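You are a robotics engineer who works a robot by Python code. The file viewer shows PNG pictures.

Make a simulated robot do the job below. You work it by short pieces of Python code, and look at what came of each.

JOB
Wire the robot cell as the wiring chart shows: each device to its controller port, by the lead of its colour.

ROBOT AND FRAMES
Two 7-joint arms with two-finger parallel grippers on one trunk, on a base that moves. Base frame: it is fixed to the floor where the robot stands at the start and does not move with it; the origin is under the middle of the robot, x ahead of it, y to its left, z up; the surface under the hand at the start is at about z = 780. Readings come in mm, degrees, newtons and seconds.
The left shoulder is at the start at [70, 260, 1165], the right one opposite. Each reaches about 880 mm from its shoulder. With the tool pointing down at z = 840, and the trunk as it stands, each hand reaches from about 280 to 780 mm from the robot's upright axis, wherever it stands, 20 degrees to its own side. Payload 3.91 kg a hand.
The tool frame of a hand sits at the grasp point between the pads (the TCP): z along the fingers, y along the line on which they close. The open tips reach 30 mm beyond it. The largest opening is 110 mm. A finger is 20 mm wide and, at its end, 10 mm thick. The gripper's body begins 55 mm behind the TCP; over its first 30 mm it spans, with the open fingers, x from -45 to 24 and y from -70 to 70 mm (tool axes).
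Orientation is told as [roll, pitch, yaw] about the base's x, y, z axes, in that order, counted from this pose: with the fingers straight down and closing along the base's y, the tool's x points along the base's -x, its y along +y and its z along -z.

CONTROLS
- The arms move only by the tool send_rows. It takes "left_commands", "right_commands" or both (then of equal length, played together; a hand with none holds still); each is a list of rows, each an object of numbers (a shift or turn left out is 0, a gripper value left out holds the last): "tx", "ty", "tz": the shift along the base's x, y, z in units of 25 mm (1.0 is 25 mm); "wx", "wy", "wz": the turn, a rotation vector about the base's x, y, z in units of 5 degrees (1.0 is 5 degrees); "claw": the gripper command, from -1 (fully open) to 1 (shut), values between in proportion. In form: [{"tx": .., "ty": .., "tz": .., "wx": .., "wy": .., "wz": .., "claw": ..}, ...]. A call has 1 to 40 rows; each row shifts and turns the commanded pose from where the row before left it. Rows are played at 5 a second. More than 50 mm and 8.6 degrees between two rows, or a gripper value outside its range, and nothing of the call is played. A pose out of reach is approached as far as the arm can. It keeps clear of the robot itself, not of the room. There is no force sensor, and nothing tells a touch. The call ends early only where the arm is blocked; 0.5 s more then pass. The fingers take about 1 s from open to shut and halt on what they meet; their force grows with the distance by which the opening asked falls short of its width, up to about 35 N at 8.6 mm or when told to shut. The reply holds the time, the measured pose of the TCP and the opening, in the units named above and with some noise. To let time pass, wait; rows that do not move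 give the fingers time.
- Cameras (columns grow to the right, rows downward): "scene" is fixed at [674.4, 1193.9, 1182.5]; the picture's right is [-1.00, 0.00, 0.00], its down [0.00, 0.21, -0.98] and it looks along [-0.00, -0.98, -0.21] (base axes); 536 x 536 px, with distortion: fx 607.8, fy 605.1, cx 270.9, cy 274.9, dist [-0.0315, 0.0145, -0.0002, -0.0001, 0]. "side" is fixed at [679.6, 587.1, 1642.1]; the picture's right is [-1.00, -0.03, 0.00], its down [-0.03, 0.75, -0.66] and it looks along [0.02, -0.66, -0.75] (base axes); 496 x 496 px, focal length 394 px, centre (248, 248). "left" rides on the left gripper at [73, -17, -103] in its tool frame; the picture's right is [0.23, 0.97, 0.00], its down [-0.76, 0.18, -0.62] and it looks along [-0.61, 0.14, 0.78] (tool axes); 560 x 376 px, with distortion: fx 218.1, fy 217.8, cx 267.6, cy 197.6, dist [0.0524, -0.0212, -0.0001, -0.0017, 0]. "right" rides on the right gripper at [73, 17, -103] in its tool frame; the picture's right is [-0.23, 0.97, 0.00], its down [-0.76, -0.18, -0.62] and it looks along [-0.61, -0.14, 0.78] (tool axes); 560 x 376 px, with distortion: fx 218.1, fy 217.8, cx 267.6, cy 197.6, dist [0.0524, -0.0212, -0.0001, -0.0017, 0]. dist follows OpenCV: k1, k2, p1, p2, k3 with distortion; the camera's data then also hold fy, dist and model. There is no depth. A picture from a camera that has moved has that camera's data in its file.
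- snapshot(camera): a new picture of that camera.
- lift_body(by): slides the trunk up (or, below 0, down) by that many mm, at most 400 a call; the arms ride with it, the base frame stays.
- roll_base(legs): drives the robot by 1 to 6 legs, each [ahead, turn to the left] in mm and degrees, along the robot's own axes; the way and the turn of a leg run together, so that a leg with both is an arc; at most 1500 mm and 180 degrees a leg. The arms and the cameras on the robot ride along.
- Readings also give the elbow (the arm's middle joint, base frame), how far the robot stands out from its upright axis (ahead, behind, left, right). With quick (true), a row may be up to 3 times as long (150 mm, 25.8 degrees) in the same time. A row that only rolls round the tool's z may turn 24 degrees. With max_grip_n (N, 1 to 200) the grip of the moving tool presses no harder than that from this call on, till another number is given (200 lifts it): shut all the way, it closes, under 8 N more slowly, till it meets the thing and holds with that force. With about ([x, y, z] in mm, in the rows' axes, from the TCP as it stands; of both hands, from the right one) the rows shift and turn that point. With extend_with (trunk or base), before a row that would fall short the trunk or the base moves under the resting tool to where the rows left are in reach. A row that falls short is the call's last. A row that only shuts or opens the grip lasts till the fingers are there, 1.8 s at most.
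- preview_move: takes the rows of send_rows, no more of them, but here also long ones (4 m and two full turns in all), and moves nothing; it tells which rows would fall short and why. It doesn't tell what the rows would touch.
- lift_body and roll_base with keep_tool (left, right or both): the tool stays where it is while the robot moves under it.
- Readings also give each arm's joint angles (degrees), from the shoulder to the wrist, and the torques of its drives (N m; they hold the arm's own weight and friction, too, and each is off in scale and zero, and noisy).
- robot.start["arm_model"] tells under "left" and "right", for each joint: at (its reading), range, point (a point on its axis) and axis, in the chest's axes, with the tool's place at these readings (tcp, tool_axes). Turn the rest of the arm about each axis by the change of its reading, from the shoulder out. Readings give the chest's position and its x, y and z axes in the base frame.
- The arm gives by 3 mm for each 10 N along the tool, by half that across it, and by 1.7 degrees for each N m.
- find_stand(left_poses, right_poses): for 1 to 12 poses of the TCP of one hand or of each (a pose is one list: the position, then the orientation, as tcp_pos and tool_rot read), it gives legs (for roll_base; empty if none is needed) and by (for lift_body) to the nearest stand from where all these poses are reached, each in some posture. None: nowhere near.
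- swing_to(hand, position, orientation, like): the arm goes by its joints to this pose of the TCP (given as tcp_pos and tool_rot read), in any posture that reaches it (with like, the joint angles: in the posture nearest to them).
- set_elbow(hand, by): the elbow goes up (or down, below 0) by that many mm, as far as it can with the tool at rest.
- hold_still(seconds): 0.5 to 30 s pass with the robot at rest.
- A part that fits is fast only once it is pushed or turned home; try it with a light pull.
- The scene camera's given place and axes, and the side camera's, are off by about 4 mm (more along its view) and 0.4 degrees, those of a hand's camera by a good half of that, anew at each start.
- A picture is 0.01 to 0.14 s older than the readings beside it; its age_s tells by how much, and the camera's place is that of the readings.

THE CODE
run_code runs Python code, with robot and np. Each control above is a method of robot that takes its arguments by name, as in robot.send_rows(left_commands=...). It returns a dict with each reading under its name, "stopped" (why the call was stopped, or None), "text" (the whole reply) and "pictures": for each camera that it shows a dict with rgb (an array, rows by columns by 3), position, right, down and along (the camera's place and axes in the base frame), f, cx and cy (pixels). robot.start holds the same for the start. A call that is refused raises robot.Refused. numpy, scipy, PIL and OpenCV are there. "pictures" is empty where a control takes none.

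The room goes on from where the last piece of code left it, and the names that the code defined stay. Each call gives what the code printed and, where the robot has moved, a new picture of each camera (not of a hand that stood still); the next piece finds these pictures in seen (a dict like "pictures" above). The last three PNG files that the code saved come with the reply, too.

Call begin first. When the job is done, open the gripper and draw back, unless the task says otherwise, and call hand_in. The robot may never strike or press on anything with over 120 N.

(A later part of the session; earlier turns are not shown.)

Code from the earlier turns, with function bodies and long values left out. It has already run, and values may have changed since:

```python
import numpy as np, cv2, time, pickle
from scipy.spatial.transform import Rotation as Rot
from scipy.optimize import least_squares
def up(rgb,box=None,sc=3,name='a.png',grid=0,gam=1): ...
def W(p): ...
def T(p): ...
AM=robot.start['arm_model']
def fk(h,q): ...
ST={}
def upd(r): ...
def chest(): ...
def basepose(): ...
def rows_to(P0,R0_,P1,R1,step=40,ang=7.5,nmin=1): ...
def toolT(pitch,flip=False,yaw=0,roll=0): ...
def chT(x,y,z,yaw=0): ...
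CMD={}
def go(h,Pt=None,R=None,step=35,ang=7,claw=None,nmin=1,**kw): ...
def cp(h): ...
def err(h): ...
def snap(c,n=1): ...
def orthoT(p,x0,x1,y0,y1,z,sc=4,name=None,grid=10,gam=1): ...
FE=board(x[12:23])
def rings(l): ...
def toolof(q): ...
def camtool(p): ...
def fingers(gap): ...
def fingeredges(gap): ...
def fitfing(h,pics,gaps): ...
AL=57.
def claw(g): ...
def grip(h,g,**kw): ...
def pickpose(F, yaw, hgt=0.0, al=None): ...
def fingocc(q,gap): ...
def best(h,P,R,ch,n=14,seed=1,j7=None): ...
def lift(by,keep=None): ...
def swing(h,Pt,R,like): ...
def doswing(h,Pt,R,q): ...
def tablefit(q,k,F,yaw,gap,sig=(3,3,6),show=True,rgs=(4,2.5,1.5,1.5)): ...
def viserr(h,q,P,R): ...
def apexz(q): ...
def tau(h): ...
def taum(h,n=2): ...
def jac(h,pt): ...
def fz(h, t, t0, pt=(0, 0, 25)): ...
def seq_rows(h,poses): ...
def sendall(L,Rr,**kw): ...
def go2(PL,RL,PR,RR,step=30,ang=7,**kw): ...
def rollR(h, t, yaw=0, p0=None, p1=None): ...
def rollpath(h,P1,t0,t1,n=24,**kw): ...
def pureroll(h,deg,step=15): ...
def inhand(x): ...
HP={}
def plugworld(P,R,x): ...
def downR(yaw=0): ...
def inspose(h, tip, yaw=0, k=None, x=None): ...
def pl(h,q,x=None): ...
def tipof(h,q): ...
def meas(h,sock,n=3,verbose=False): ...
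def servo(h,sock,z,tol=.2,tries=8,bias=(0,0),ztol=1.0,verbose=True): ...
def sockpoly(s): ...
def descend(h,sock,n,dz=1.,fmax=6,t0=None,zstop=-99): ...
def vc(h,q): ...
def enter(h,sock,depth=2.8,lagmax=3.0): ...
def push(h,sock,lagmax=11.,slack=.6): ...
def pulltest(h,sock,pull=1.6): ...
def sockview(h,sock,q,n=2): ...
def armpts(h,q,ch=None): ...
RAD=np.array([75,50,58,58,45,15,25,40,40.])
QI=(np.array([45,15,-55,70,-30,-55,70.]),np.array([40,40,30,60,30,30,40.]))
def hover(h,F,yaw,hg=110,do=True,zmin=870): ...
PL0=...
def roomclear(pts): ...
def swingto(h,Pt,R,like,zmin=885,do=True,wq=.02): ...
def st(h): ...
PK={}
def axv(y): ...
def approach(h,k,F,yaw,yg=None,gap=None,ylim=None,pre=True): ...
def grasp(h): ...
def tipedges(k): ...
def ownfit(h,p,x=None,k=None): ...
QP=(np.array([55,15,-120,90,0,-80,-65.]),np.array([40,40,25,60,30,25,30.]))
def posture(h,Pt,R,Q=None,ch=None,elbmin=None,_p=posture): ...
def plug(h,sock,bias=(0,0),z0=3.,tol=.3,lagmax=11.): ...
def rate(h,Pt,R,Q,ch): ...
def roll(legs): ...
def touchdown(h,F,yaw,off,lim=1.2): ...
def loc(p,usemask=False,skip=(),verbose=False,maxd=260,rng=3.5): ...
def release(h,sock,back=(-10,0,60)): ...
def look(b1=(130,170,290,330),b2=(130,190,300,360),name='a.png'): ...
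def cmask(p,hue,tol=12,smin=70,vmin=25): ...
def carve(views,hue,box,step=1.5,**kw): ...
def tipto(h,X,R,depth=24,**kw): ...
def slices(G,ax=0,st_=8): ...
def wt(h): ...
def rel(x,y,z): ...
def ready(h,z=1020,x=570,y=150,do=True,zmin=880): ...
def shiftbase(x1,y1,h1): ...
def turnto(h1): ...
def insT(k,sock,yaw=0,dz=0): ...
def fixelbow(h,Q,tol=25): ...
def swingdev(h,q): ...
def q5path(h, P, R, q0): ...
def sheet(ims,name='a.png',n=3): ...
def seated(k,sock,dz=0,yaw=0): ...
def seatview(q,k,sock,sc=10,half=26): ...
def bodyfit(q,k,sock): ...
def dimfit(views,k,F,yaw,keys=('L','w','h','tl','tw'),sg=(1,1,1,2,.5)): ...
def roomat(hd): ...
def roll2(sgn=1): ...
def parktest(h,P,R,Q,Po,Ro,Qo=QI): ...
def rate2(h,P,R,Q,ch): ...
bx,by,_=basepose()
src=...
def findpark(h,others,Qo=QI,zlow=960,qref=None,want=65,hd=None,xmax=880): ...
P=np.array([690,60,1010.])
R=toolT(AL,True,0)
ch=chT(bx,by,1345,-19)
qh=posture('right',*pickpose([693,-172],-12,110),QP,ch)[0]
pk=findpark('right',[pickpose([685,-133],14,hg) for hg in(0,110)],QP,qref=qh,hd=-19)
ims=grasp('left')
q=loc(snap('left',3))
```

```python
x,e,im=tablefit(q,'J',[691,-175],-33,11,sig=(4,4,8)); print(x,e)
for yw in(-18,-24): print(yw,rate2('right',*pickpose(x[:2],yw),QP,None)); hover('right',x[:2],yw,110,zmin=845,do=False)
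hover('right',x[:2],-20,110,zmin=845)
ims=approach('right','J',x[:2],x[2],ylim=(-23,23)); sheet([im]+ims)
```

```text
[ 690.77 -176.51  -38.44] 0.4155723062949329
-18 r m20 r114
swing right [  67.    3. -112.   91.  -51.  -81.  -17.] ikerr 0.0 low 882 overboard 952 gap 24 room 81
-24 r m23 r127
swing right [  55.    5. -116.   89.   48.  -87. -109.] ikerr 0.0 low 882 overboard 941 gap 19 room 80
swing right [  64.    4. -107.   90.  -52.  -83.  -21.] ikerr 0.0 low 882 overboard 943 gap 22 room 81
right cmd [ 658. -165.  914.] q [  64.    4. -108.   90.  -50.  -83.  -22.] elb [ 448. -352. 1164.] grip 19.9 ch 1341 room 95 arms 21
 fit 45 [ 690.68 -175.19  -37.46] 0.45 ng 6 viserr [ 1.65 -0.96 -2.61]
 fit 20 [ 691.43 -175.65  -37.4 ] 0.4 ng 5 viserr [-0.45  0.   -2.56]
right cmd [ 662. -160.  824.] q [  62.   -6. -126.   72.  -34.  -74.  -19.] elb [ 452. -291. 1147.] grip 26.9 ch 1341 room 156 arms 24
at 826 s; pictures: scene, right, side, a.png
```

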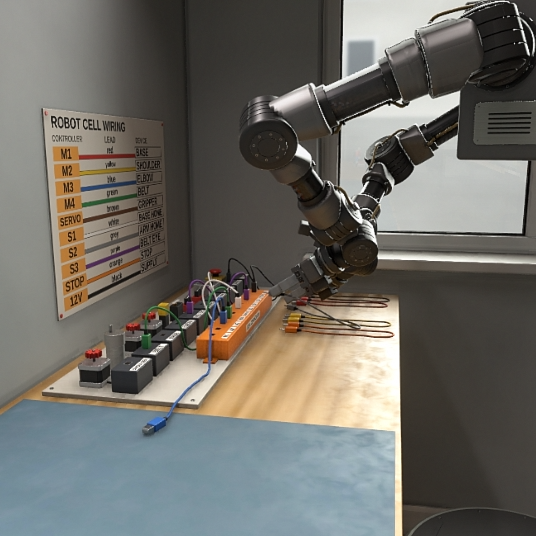

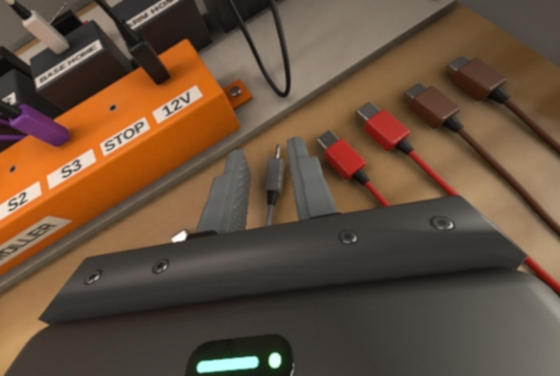

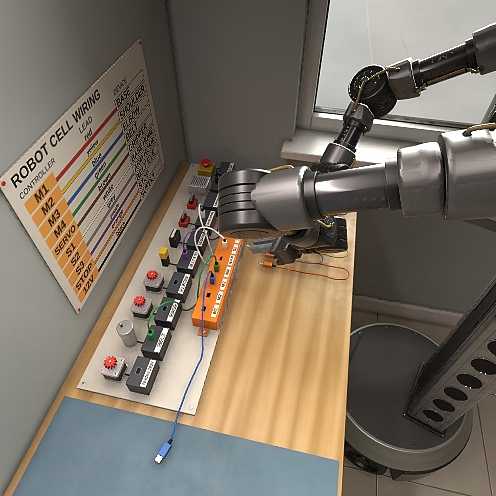

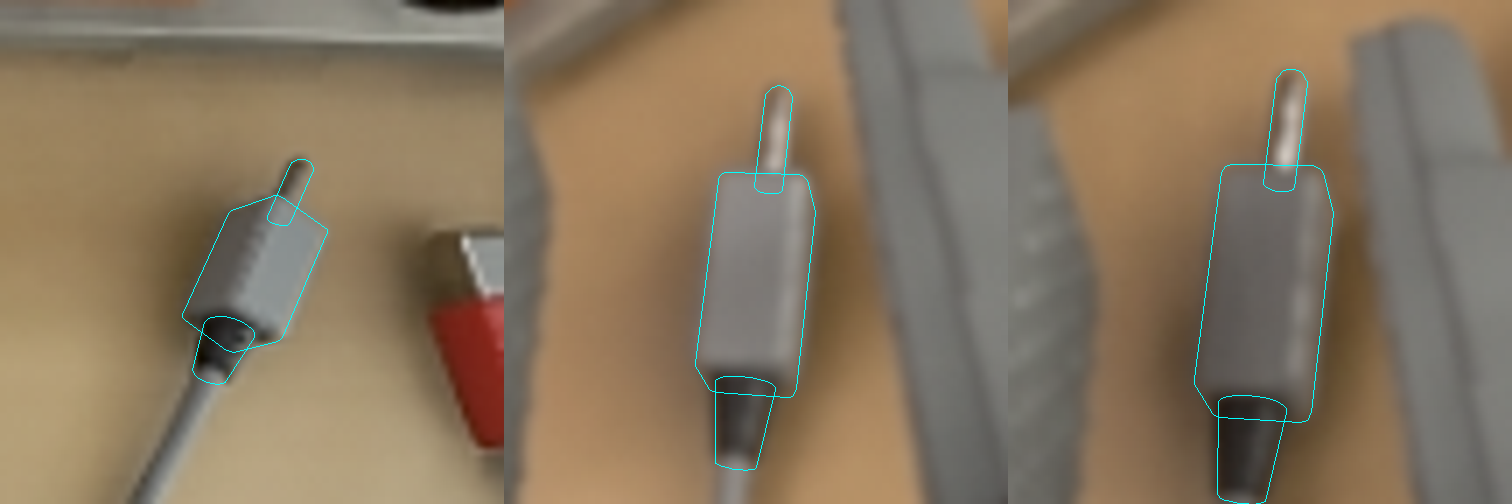

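```python
src=open('lib21.py').read(); src=src[src.index('def grasp'):].replace("    grip(h,0); upd(robot.hold_still(seconds=.5)); q1","    if abs(a['y']-a['yaw'])>4: grip(h,0,max_grip_n=5); upd(robot.hold_still(seconds=.5))\n    grip(h,0,max_grip_n=200); upd(robot.hold_still(seconds=.5)); q1")
open('lib32.py','w').write(src); exec(src)
a=PK['right']
try: go('left',[664,52,890],toolT(AL,True,-20),step=25)
except RuntimeError as ex: print(ex)
ims=approach('right','J',a['F'],a['yaw'],ylim=(-28,28),pre=False)
ims+=grasp('right'); sheet(ims+[np.array(up(HP['right']['q2']['rgb'],(220,110,325,235),4,None))]); st('right')
```

```text
fit 20 [ 691.34 -175.78  -38.23] 0.41 ng 4 viserr [ 1.47 -0.68 -2.55]
right cmd [ 662. -157.  824.] q [  58.   -6. -120.   69.  -38.  -77.  -19.] elb [ 443. -285. 1132.] grip 24.8 ch 1341 room 162 arms 23
 touch [(1.8, -0.4), (1.2, 0.1), (0.6, 0.1), (-0.0, 3.8)]
 apex [ 678.61 -167.95  781.89] [ 678.49 -167.15  782.02] 3 grip 10.7
 inhand [16.05  3.35  0.2 ] [-0.01] [16.15  3.35  0.2 ] [-0.]
right cmd [ 663. -158.  826.] q [  58.   -6. -120.   69.  -38.  -77.  -19.] elb [ 444. -286. 1133.] grip 10.7 ch 1342 room 161 arms 23
at 841 s; pictures: scene, right, left, side, a.png
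```

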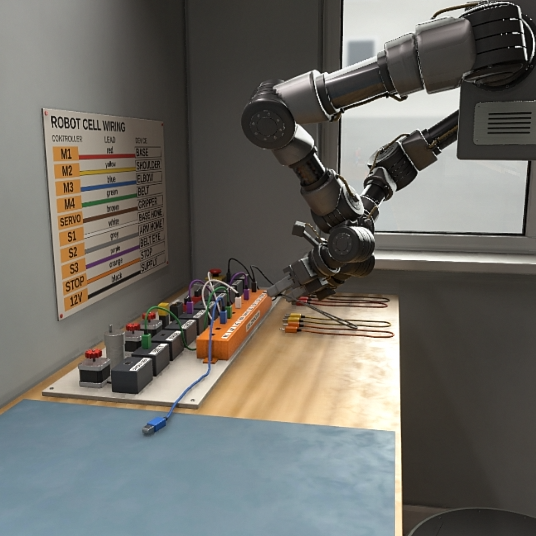

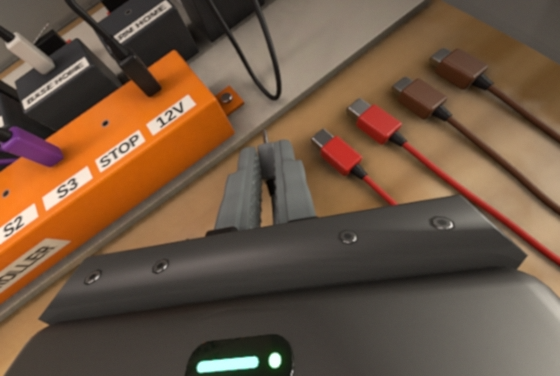

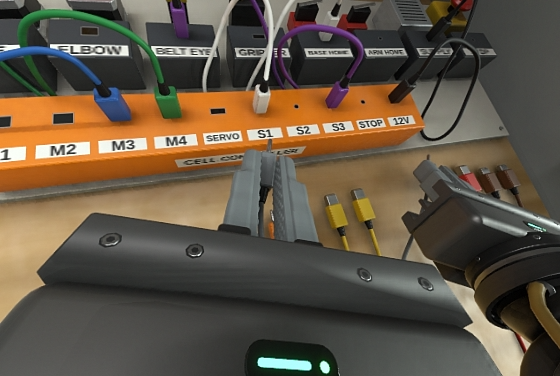

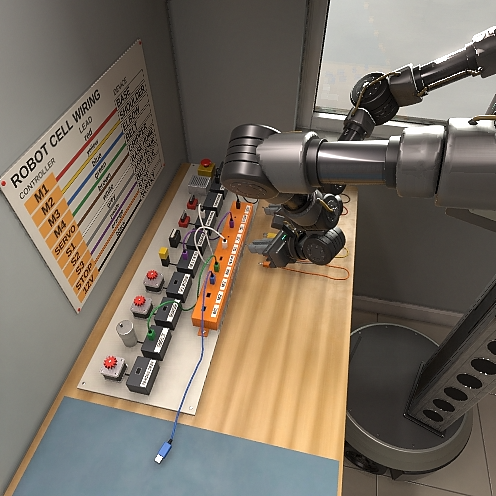

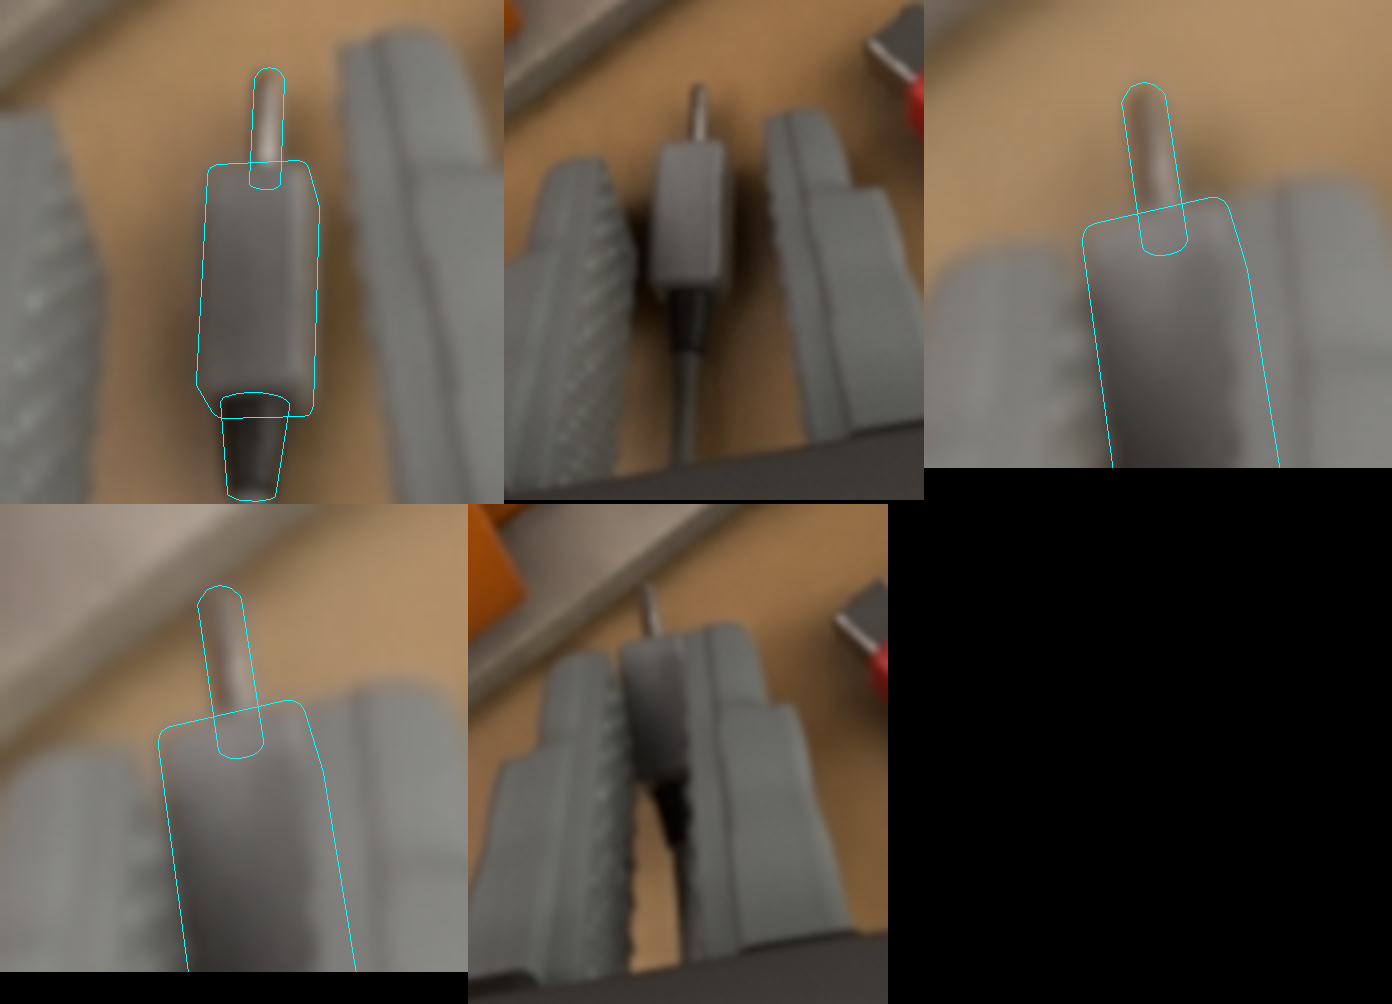

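```python
src='''
def room(): return roomclear(armpts('right',ST['right_joint angles']))
def go2m(PL,RL,PR,RR,chunk=45,minroom=35,step=25):
    A=[(cp(h),CMD[h][1],cp(h) if P is None else np.array(P,float),CMD[h][1] if R is None else R) for h,P,R in(('left',PL,RL),('right',PR,RR))]
    ws=[Rot.from_matrix(a[3]@a[1].T).as_rotvec() for a in A]
    n=int(max(1,*[np.ceil(np.linalg.norm(a[2]-a[0])/chunk) for a in A],*[np.ceil(np.degrees(np.linalg.norm(w))/12) for w in ws])); log=[]
    for i in range(1,n+1):
        t=i/n; z=[]
        for a,w in zip(A,ws): z+=[a[0]+(a[2]-a[0])*t,Rot.from_rotvec(w*t).as_matrix()@a[1]]
        go2(*z,step=step); log.append(round(room()))
        if log[-1]<minroom: print('room',log); raise RuntimeError('near the window')
    print('room',log)
'''
open('lib33.py','w').write(src); exec(src)
go2m([675,90,935],toolT(50,True,-20),[680,-140,915],toolT(50,True,-24)); st('left'); st('right')
go2m([720,115,1025],toolT(42,True,-18),[700,-125,1025],toolT(42,True,-20)); st('left'); st('right')
```

```text
Traceback (most recent call last):
  File "code174", line 15, in <module>
    go2m([675,90,935],toolT(50,True,-20),[680,-140,915],toolT(50,True,-24)); st('left'); st('right')
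    ~~~~^^^^^^^^^^^^^^^^^^^^^^^^^^^^^^^^^^^^^^^^^^^^^^^^^^^^^^^^^^^^^^^^^^^
RuntimeError: PREVIEW: left hand would fall short: row 1 (row 1: joint 3 at its end (1 is at the shoulder); short by 6.0 mm and 1.0 degrees; another posture of the arm reaches the last pose; with extend_with the robot looks for a place from which the rows are in reach)
at 843 s; pictures: scene, right, left, side
```

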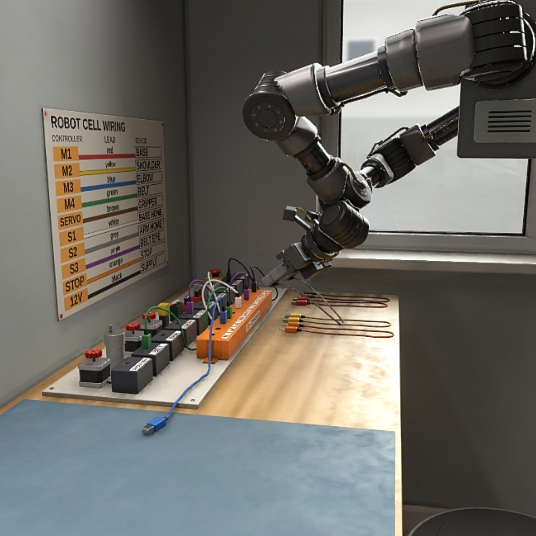

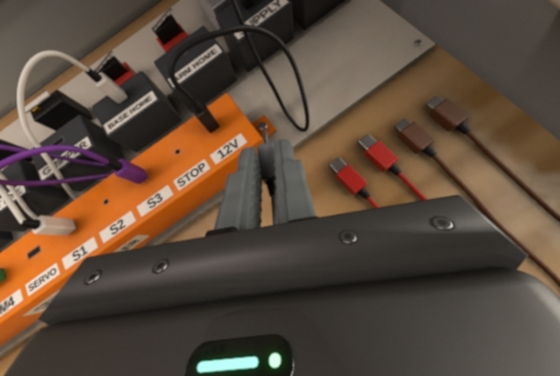

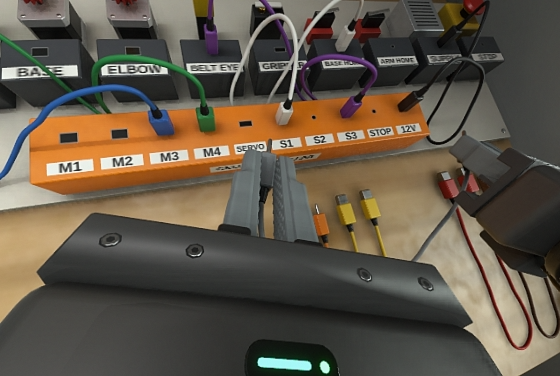

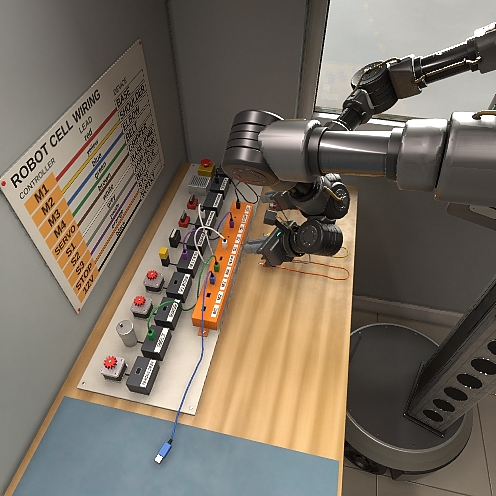

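```python
st('left'); st('right')
r=upd(robot.set_elbow(hand='left',by=-130.)); print(r['text'][:200]); st('left')
```

```text
left cmd [671.  77. 920.] q [  80.    9. -147.  117.  -79.  -82.   45.] elb [ 658.  166. 1257.] grip 10.8 ch 1345 room 282 arms 47
right cmd [ 674. -146.  885.] q [  60.   -2. -104.   78.  -51.  -78.  -22.] elb [ 447. -311. 1149.] grip 10.7 ch 1345 room 136 arms 47
time: 843.9
left_tcp_pos: [673.5, -49.1, 919.2]
left_tool_rot: [-0.3, 52.8, 149.2]
left_finger_gap: 10.8
left_joint angles: [80.5, 8.9, -146.8, 116.9, -78.9, -82.3, 44.8]
left_joint torques: [19.0, -0
left cmd [671.  77. 920.] q [  80.    9. -147.  117.  -79.  -82.   45.] elb [ 659.  167. 1257.] grip 10.8 ch 1345 room 281 arms 47
at 844 s; pictures: scene, side
```

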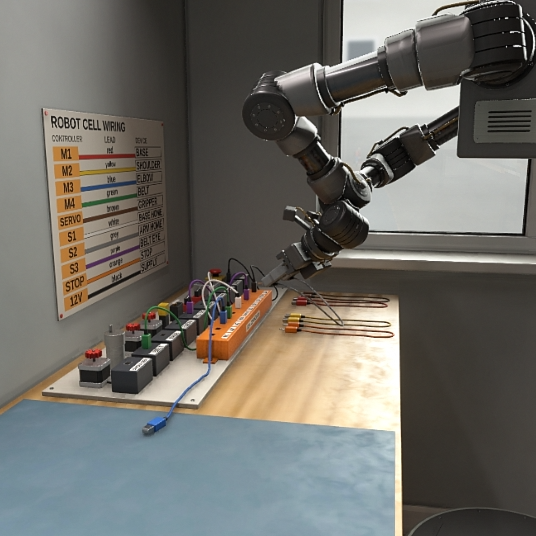

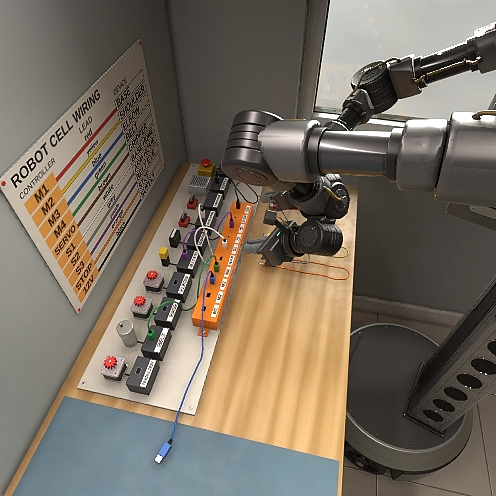

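```python
def pv(h,P,R):
    rows=rows_to(*CMD[h],W(P),R,25,7); t=robot.preview_move(**{h+'_commands':rows})['text']; return 'ok' if 'every row' in t else t[:150]
for P,pi,yw in[([720,90,960],50,-5),([720,90,960],45,0),([740,100,990],42,-5),([740,100,990],42,-15),([700,80,950],50,0)]:
    print(P,pi,yw,pv('left',P,toolT(pi,True,yw)), q5path('left',P,toolT(pi,True,yw),ST['left_joint angles'])[:,4].round())
```

```text
[720, 90, 960] 50 -5 ok [ -74.  -81.  -87.  -93.  -99. -106. -114. -128. -138.  -46.  -70.  -91.]
[720, 90, 960] 45 0 ok [ -68.  -75.  -82.  -89.  -96. -103. -110. -119. -130. -156. -173. -160.]
[740, 100, 990] 42 -5 ok [ -52.  -59.  -65.  -71.  -77.  -83.  -88.  -94. -100. -107. -114. -124.]
[740, 100, 990] 42 -15 left hand would fall short: row 1, 2, 3 (row 1: joint 3 at its end (1 is at the shoulder); short by 20.0 mm and 2.0 degrees; another posture of the ar [-34. -40. -46. -51. -55. -60. -64. -68. -72. -76. -80. -85.]
[700, 80, 950] 50 0 ok [ -87.  -96. -105. -115. -125. -140. -169. -213. -230. -241. -251. -260.]
at 844 s; pictures: scene, side
```

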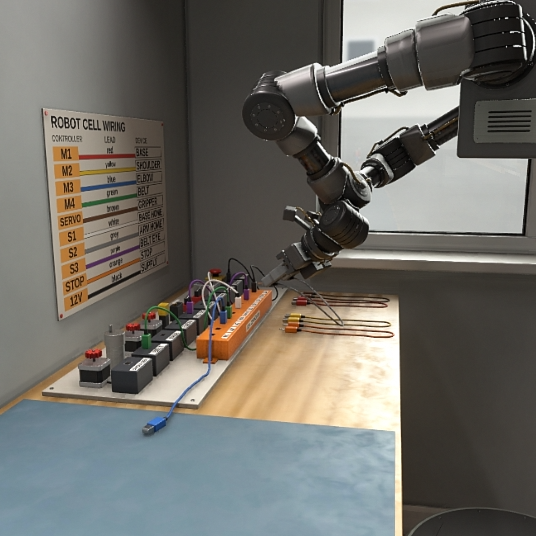

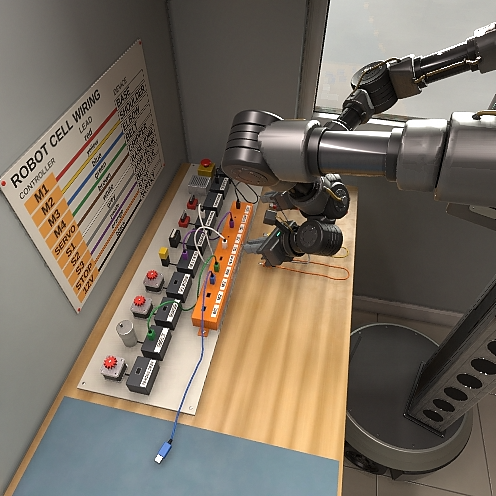

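```python
go2m([740,105,995],toolT(42,True,-5),[715,-135,985],toolT(44,True,-14)); st('left'); st('right')
go2m([775,115,1030],toolT(40,True,-12),[745,-130,1030],toolT(40,True,-14)); st('left'); st('right')
r=upd(robot.set_elbow(hand='left',by=-200.)); st('left')
print(robot.preview_move(left_commands=pureroll('left',-180),right_commands=pureroll('right',180))['text'])
```

```text
room [130, 118, 114]
left cmd [740. 105. 995.] q [  91.   24. -134.  120.  -63.  -64.   17.] elb [ 677.  259. 1331.] grip 10.8 ch 1344 room 260 arms 42
right cmd [ 715. -135.  985.] q [ 66.   1. -89.  84. -68. -68. -26.] elb [ 465. -333. 1191.] grip 10.7 ch 1344 room 114 arms 42
room [122, 130]
left cmd [ 775.  115. 1030.] q [  90.   42. -121.  120.  -46.  -56.  -23.] elb [ 656.  370. 1331.] grip 10.8 ch 1345 room 228 arms 56
right cmd [ 745. -130. 1030.] q [ 70.  -3. -82.  77. -74. -61. -28.] elb [ 480. -317. 1220.] grip 10.7 ch 1345 room 130 arms 56
left cmd [ 775.  115. 1030.] q [ 43.  42. -47. 118. -83. -64. -41.] elb [ 581.  397. 1139.] grip 10.8 ch 1343 room 227 arms 58
every row is in reach
at 852 s; pictures: scene, right, left, side
```

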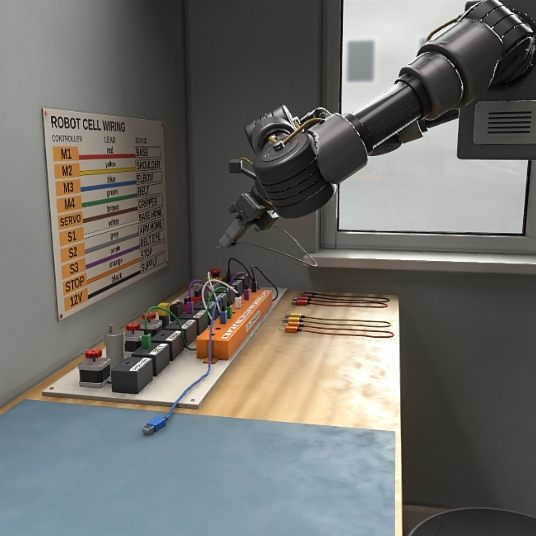

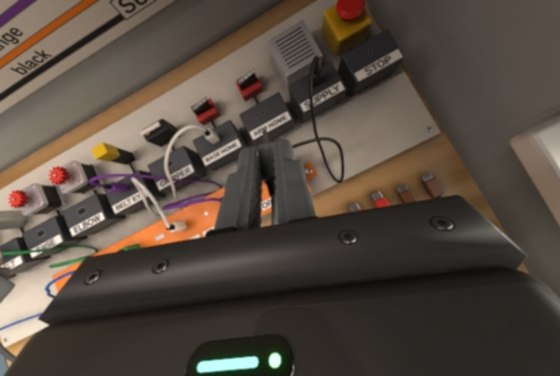

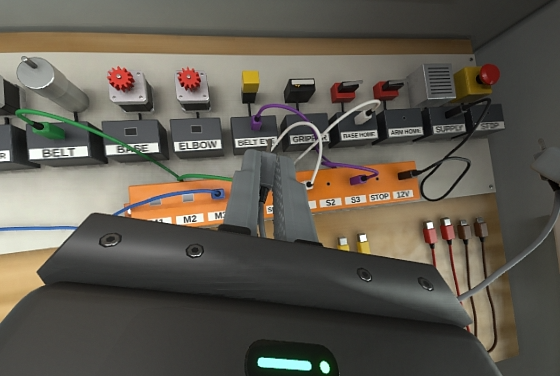

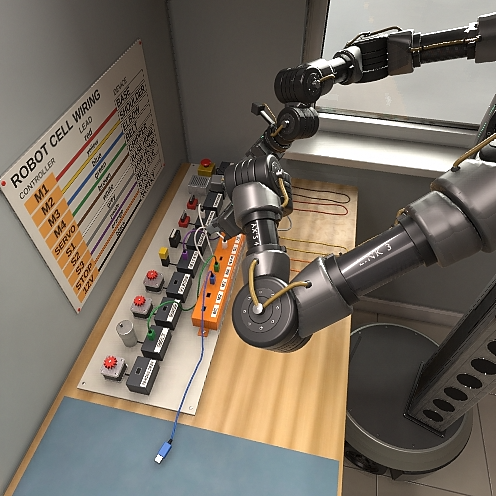

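```python
turnto(-8); roll2()
look((140,130,320,310),(160,170,340,350))
```

```text
base [147.4  21.8  -8.2] None
[147.4  21.8  -8.2]
right cmd [ 757.  -19. 1013.] q [ 52.  -3. -54.  80. -66. -82.  27.] elb [ 489. -241. 1123.] grip 10.7 ch 1343 room 188 arms 127
right cmd [ 757.  -19. 1013.] q [ 43.  -2. -53.  87. -22. -87.  73.] elb [ 453. -244. 1077.] grip 10.7 ch 1342 room 169 arms 59
left cmd [ 727.  220. 1008.] q [ 55.  46. -66. 119. -73. -62. 144.] elb [ 525.  489. 1189.] grip 10.8 ch 1342 room 253 arms 59
at 858 s; pictures: scene, right, left, side, a.png
```

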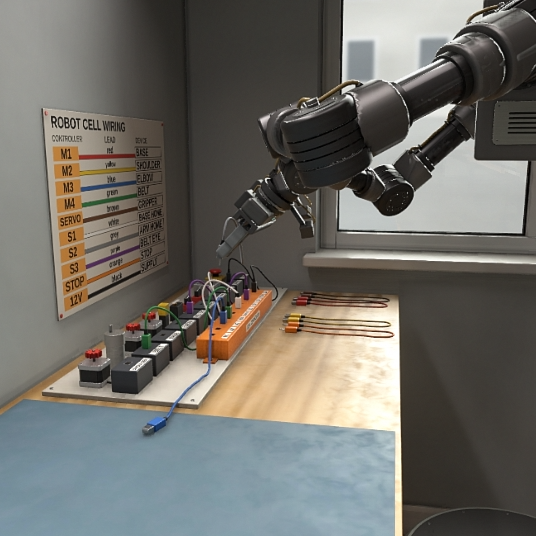

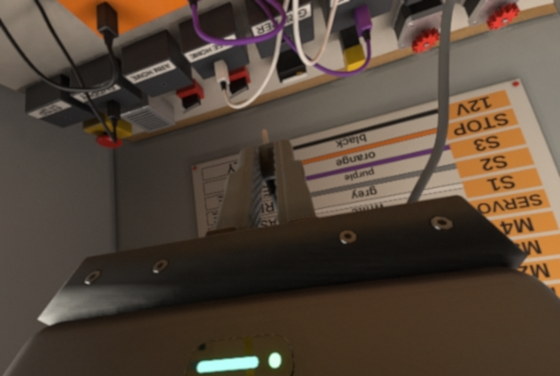

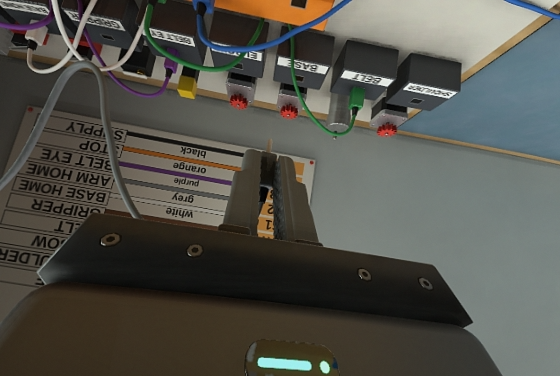

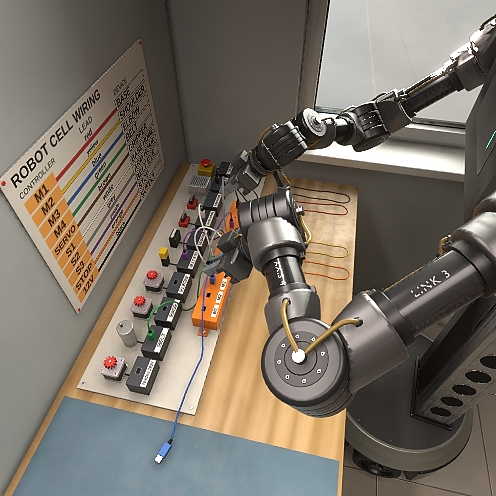

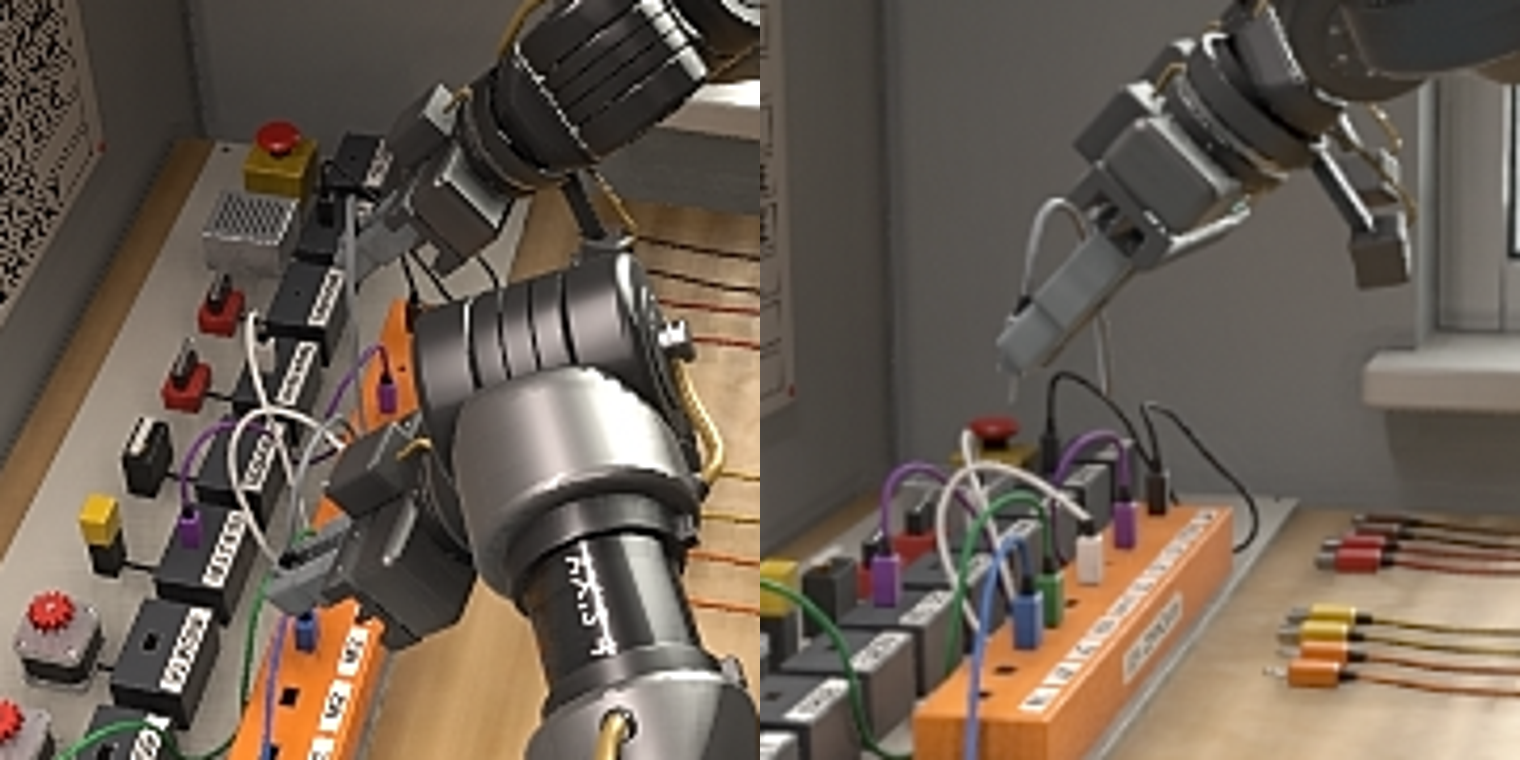

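```python
print(err('left'),err('right'))
PL_,RL_=inspose('left',[805,80,828.7+185]); PR_,RR_=inspose('right',FE['ARMHOME']+[0,0,175])
go2m(PL_,RL_,PR_,RR_); st('left'); st('right')
lift(-40); st('left'); st('right')
l=snap('left',2); r=snap('right',2)
sheet([np.array(up(l['rgb'][::-1,::-1],(200,150,560,376),2.6,None,gam=.7)),np.array(up(r['rgb'][::-1,::-1],(0,150,360,376),2.6,None,gam=.6))],'b.png')
look((150,130,290,270),(160,200,300,340))
```

```text
(array([-0.98,  2.46,  0.6 ]), array([-0.09, -0.19,  0.13])) (array([ 0.33, -0.14,  0.3 ]), array([0.16, 0.09, 0.13]))
room [168, 170, 164, 145]
left cmd [ 784.   80. 1063.] q [ 87.  19. -95.  95. -80. -36. 173.] elb [ 630.  313. 1324.] grip 10.8 ch 1346 room 199 arms 57
right cmd [ 840. -156. 1053.] q [ 46.  -5. -14.  74. -41. -85.  49.] elb [ 474. -245. 1106.] grip 10.7 ch 1346 room 145 arms 57
left cmd [ 785.   78. 1023.] q [ 87.  19. -95.  94. -80. -36. 173.] elb [ 629.  312. 1285.] grip 10.8 ch 1306 room 198 arms 57
right cmd [ 839. -157. 1015.] q [ 46.  -5. -14.  74. -41. -85.  49.] elb [ 473. -246. 1066.] grip 10.7 ch 1306 room 145 arms 57
at 864 s; pictures: scene, right, left, side, b.png, a.png
```

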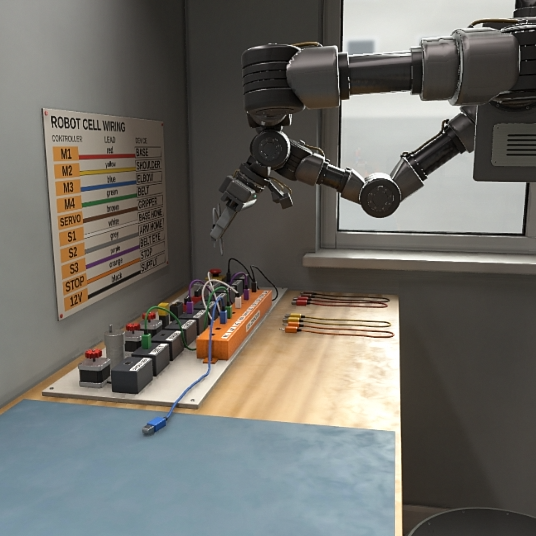

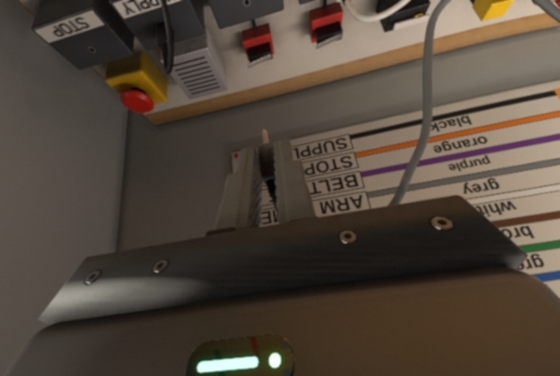

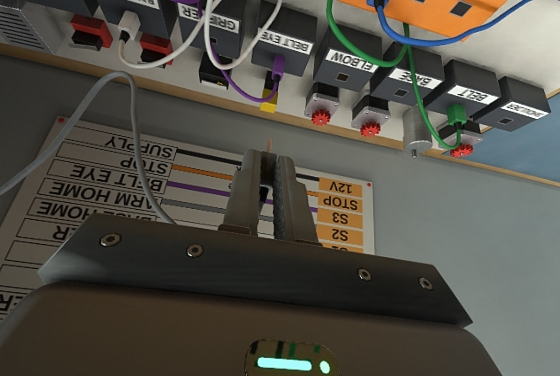

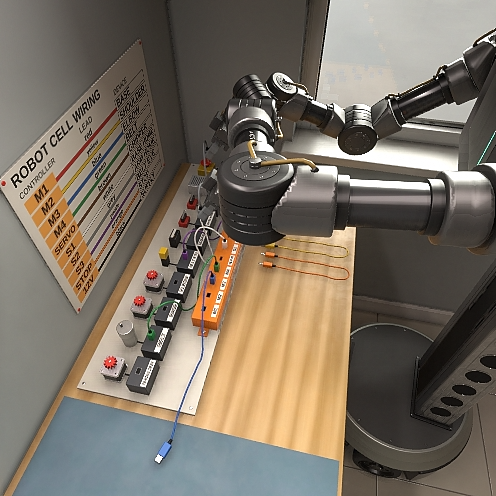

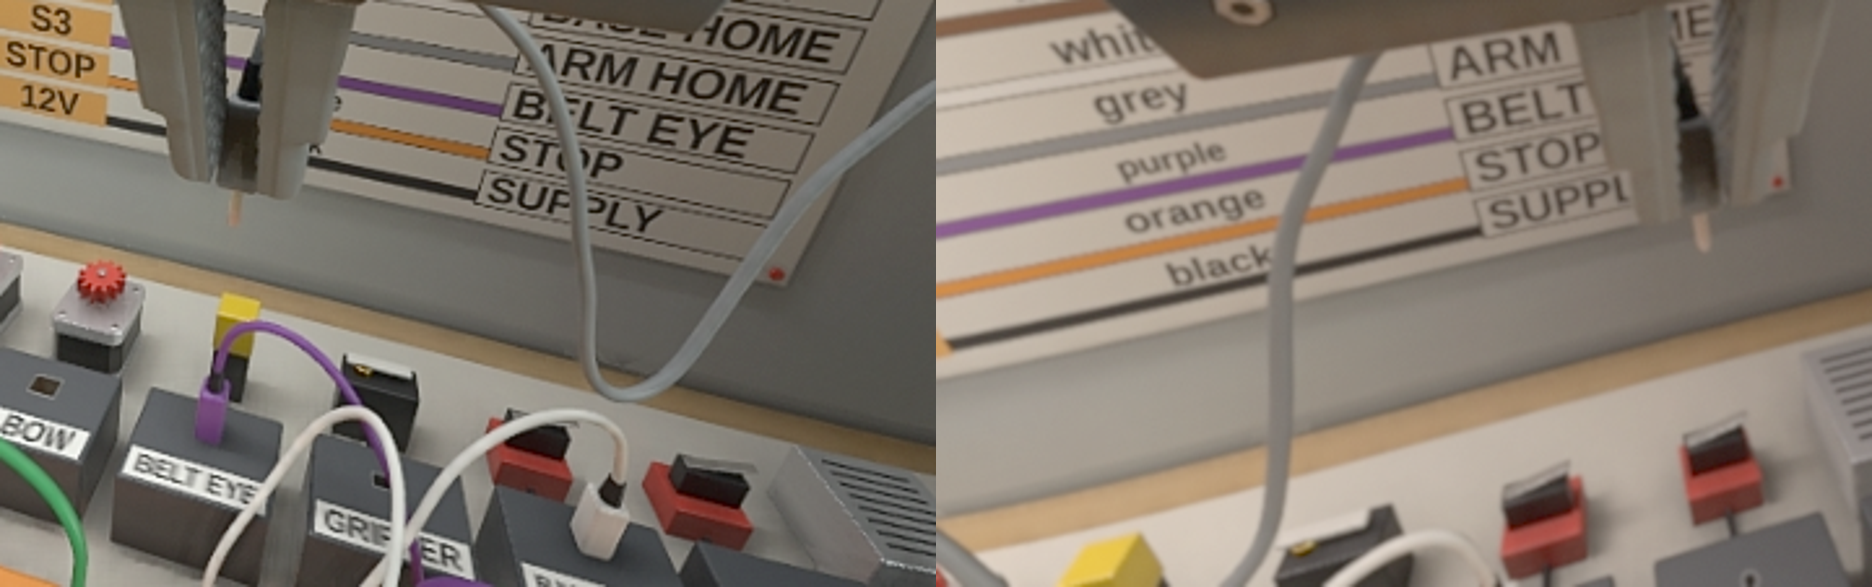

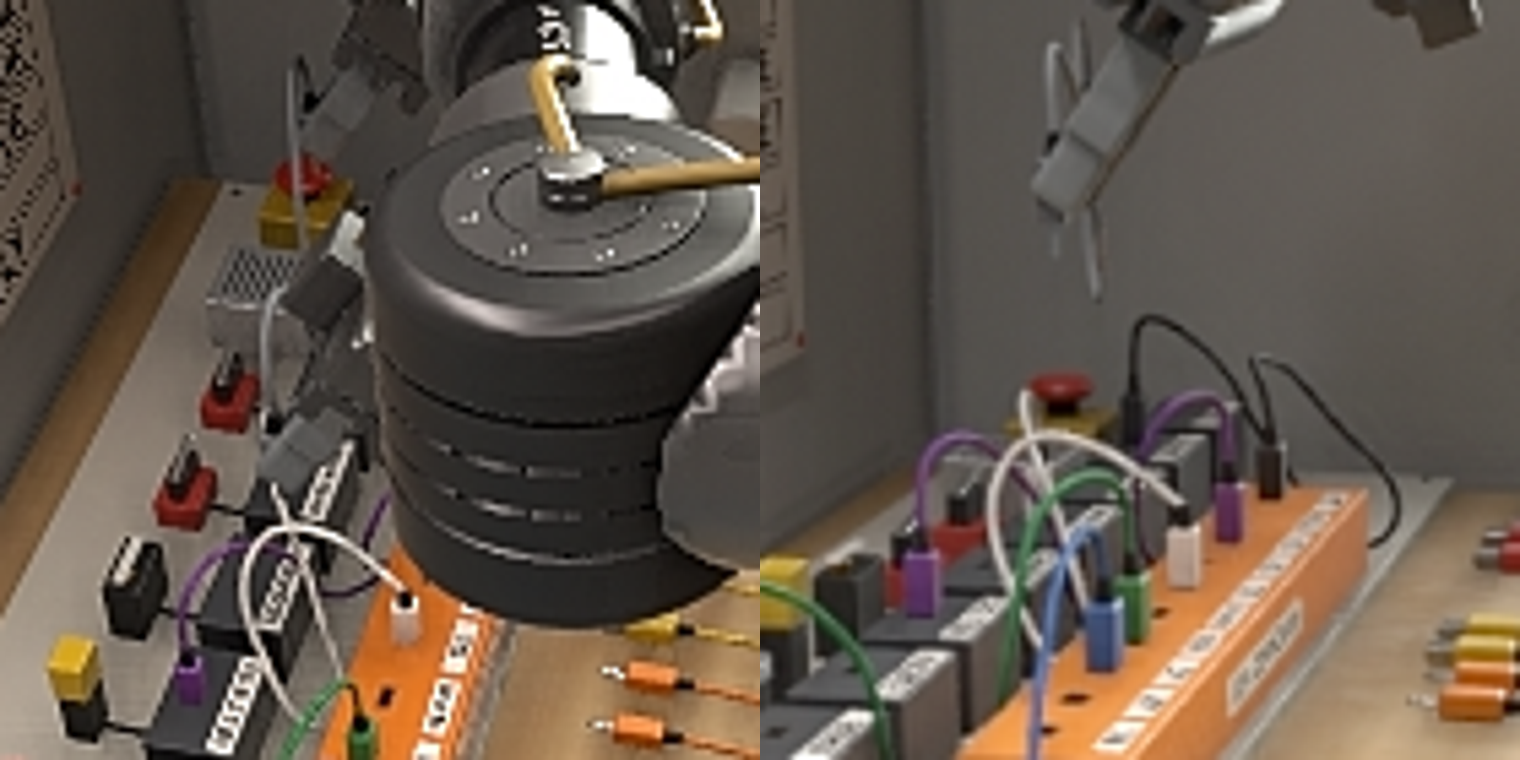

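```python
P=cp('left')
for dx,pi,yw in[(0,33,-15),(20,33,-20),(20,45,-10),(30,45,-20),(0,55,-10),(30,55,0)]:
    Pn=P+[dx,10,15]; R=toolT(pi,False,yw); o=q5path('left',Pn,R,ST['left_joint angles']); print(dx,pi,yw,pv('left',Pn,R)[:70],o[:,4].round(),o[-1].round())
```

```text
0 33 -15 ok [ -70.  -72.  -75.  -78.  -81.  -83.  -86.  -89.  -92.  -94.  -98. -101.] [  64.   20.  -50.   94. -101.  -51.  142.]
20 33 -20 ok [-64. -67. -69. -72. -74. -76. -79. -81. -84. -86. -89. -92.] [ 64.  22. -50.  90. -92. -48. 127.]
20 45 -10 ok [-65. -68. -70. -72. -74. -76. -78. -80. -82. -84. -86. -88.] [ 59.  21. -50.  98. -88. -65. 136.]
30 45 -20 ok [-52. -54. -56. -58. -60. -62. -64. -65. -67. -69. -71. -73.] [ 58.  26. -50.  98. -73. -56. 115.]
0 55 -10 ok [-63. -64. -65. -66. -67. -68. -69. -69. -69. -69. -69. -68.] [ 50.  26. -50. 109. -68. -76. 120.]
30 55 0 ok [-75. -76. -77. -79. -80. -80. -81. -81. -81. -80. -78. -73.] [ 53.  20. -50.  99. -73. -82. 128.]
at 864 s; pictures: scene, side
```

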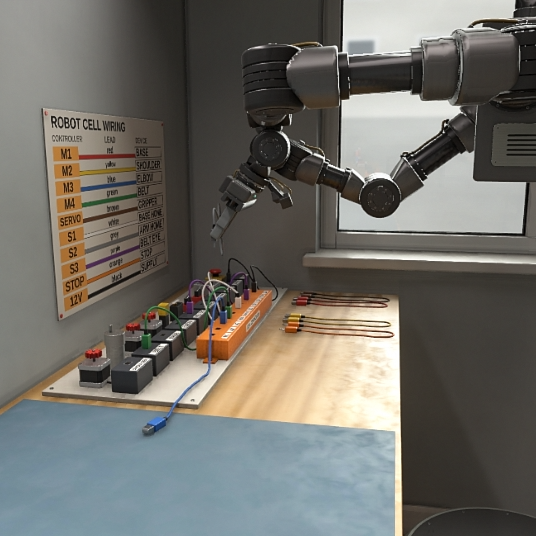

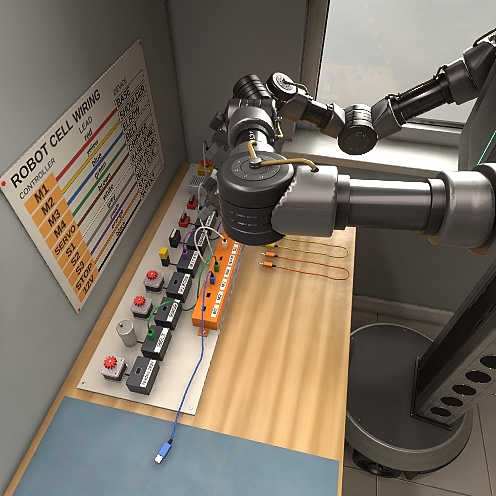

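```python
P=cp('left'); go('left',P+[0,10,10],toolT(55,False,-10),step=20); st('left')
upd(robot.set_elbow(hand='left',by=-260.)); st('left'); print(err('left'))
go('left',*inspose('left',[805,80,828.7+145]),step=20); st('left')
```

```text
left cmd [ 785.   88. 1033.] q [  86.   27. -103.  110.  -59.  -62.  158.] elb [ 618.  368. 1272.] grip 10.8 ch 1306 room 193 arms 94
left cmd [ 785.   88. 1033.] q [ 34.  21. -35. 112. -33. -81.  72.] elb [ 493.  356. 1020.] grip 10.8 ch 1303 room 191 arms 93
(array([-0.55,  3.03,  0.4 ]), array([ 0.15,  0.18, -0.04]))
left cmd [ 784.   80. 1023.] q [  32.   -4.  -11.  101.  -33. -105.   50.] elb [ 475.  207. 1001.] grip 10.8 ch 1303 room 201 arms 61
at 870 s; pictures: scene, left, side
```

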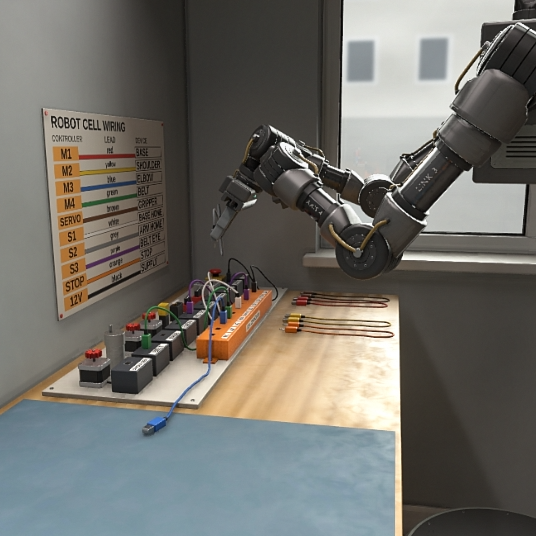

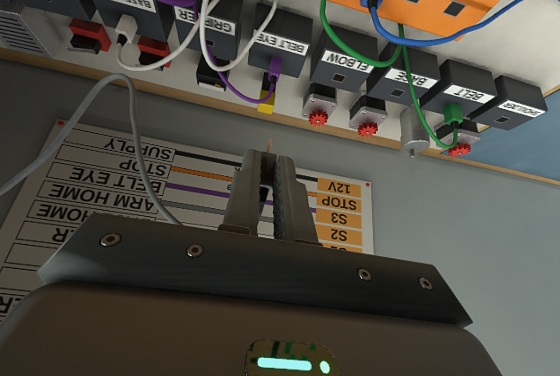

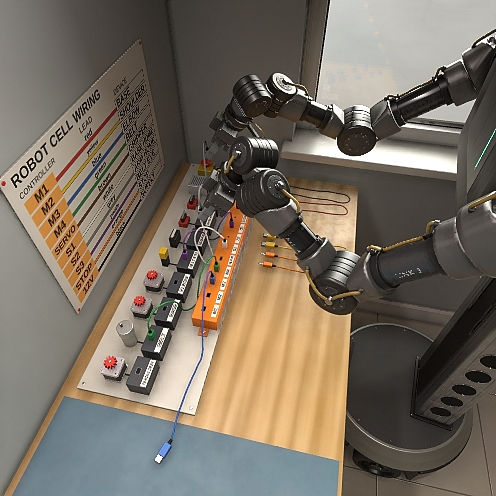

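```python
upd(robot.set_elbow(hand='right',by=30.))
PL_,RL_=inspose('left',[800,72,828.7+175]); PR_,RR_=inspose('right',FE['ARMHOME']+[0,0,70])
go2(PL_,RL_,PR_,RR_,step=20)
go('right',inspose('right',FE['ARMHOME']+[0,0,25])[0],step=12); st('left'); st('right')
d,rot,q=meas('right','ARMHOME',verbose=True); print(d,rot,q['ng'])
x,r,im=ownfit('right',q); print(x,r)
sheet([im,sockview('right','ARMHOME',q)])
```

```text
left cmd [ 779.   72. 1053.] q [  34.   -6.  -10.  104.  -32. -110.   47.] elb [ 481.  190. 1011.] grip 10.8 ch 1303 room 206 arms 87
right cmd [ 840. -156.  903.] q [ 49.   5. -40.  61. -39. -62.  68.] elb [ 475. -297. 1070.] grip 10.7 ch 1303 room 136 arms 87
loc [ 0.94 -0.03 -0.24  0.01 -0.01 -0.02] [('GRIPPER', 0.05), ('L_BASEHOME', 0.14), ('dSTOP', 0.02)]
loc [ 0.94 -0.03 -0.24  0.01 -0.01 -0.02] [('GRIPPER', 0.05), ('L_BASEHOME', 0.14), ('dSTOP', 0.02)]
[-2.79  1.31 25.58] [ 0.17  0.18 -0.11] 3
[16.43  3.35  0.2   0.    0.    0.  ] [-0.18]
at 874 s; pictures: scene, right, left, side, a.png
```

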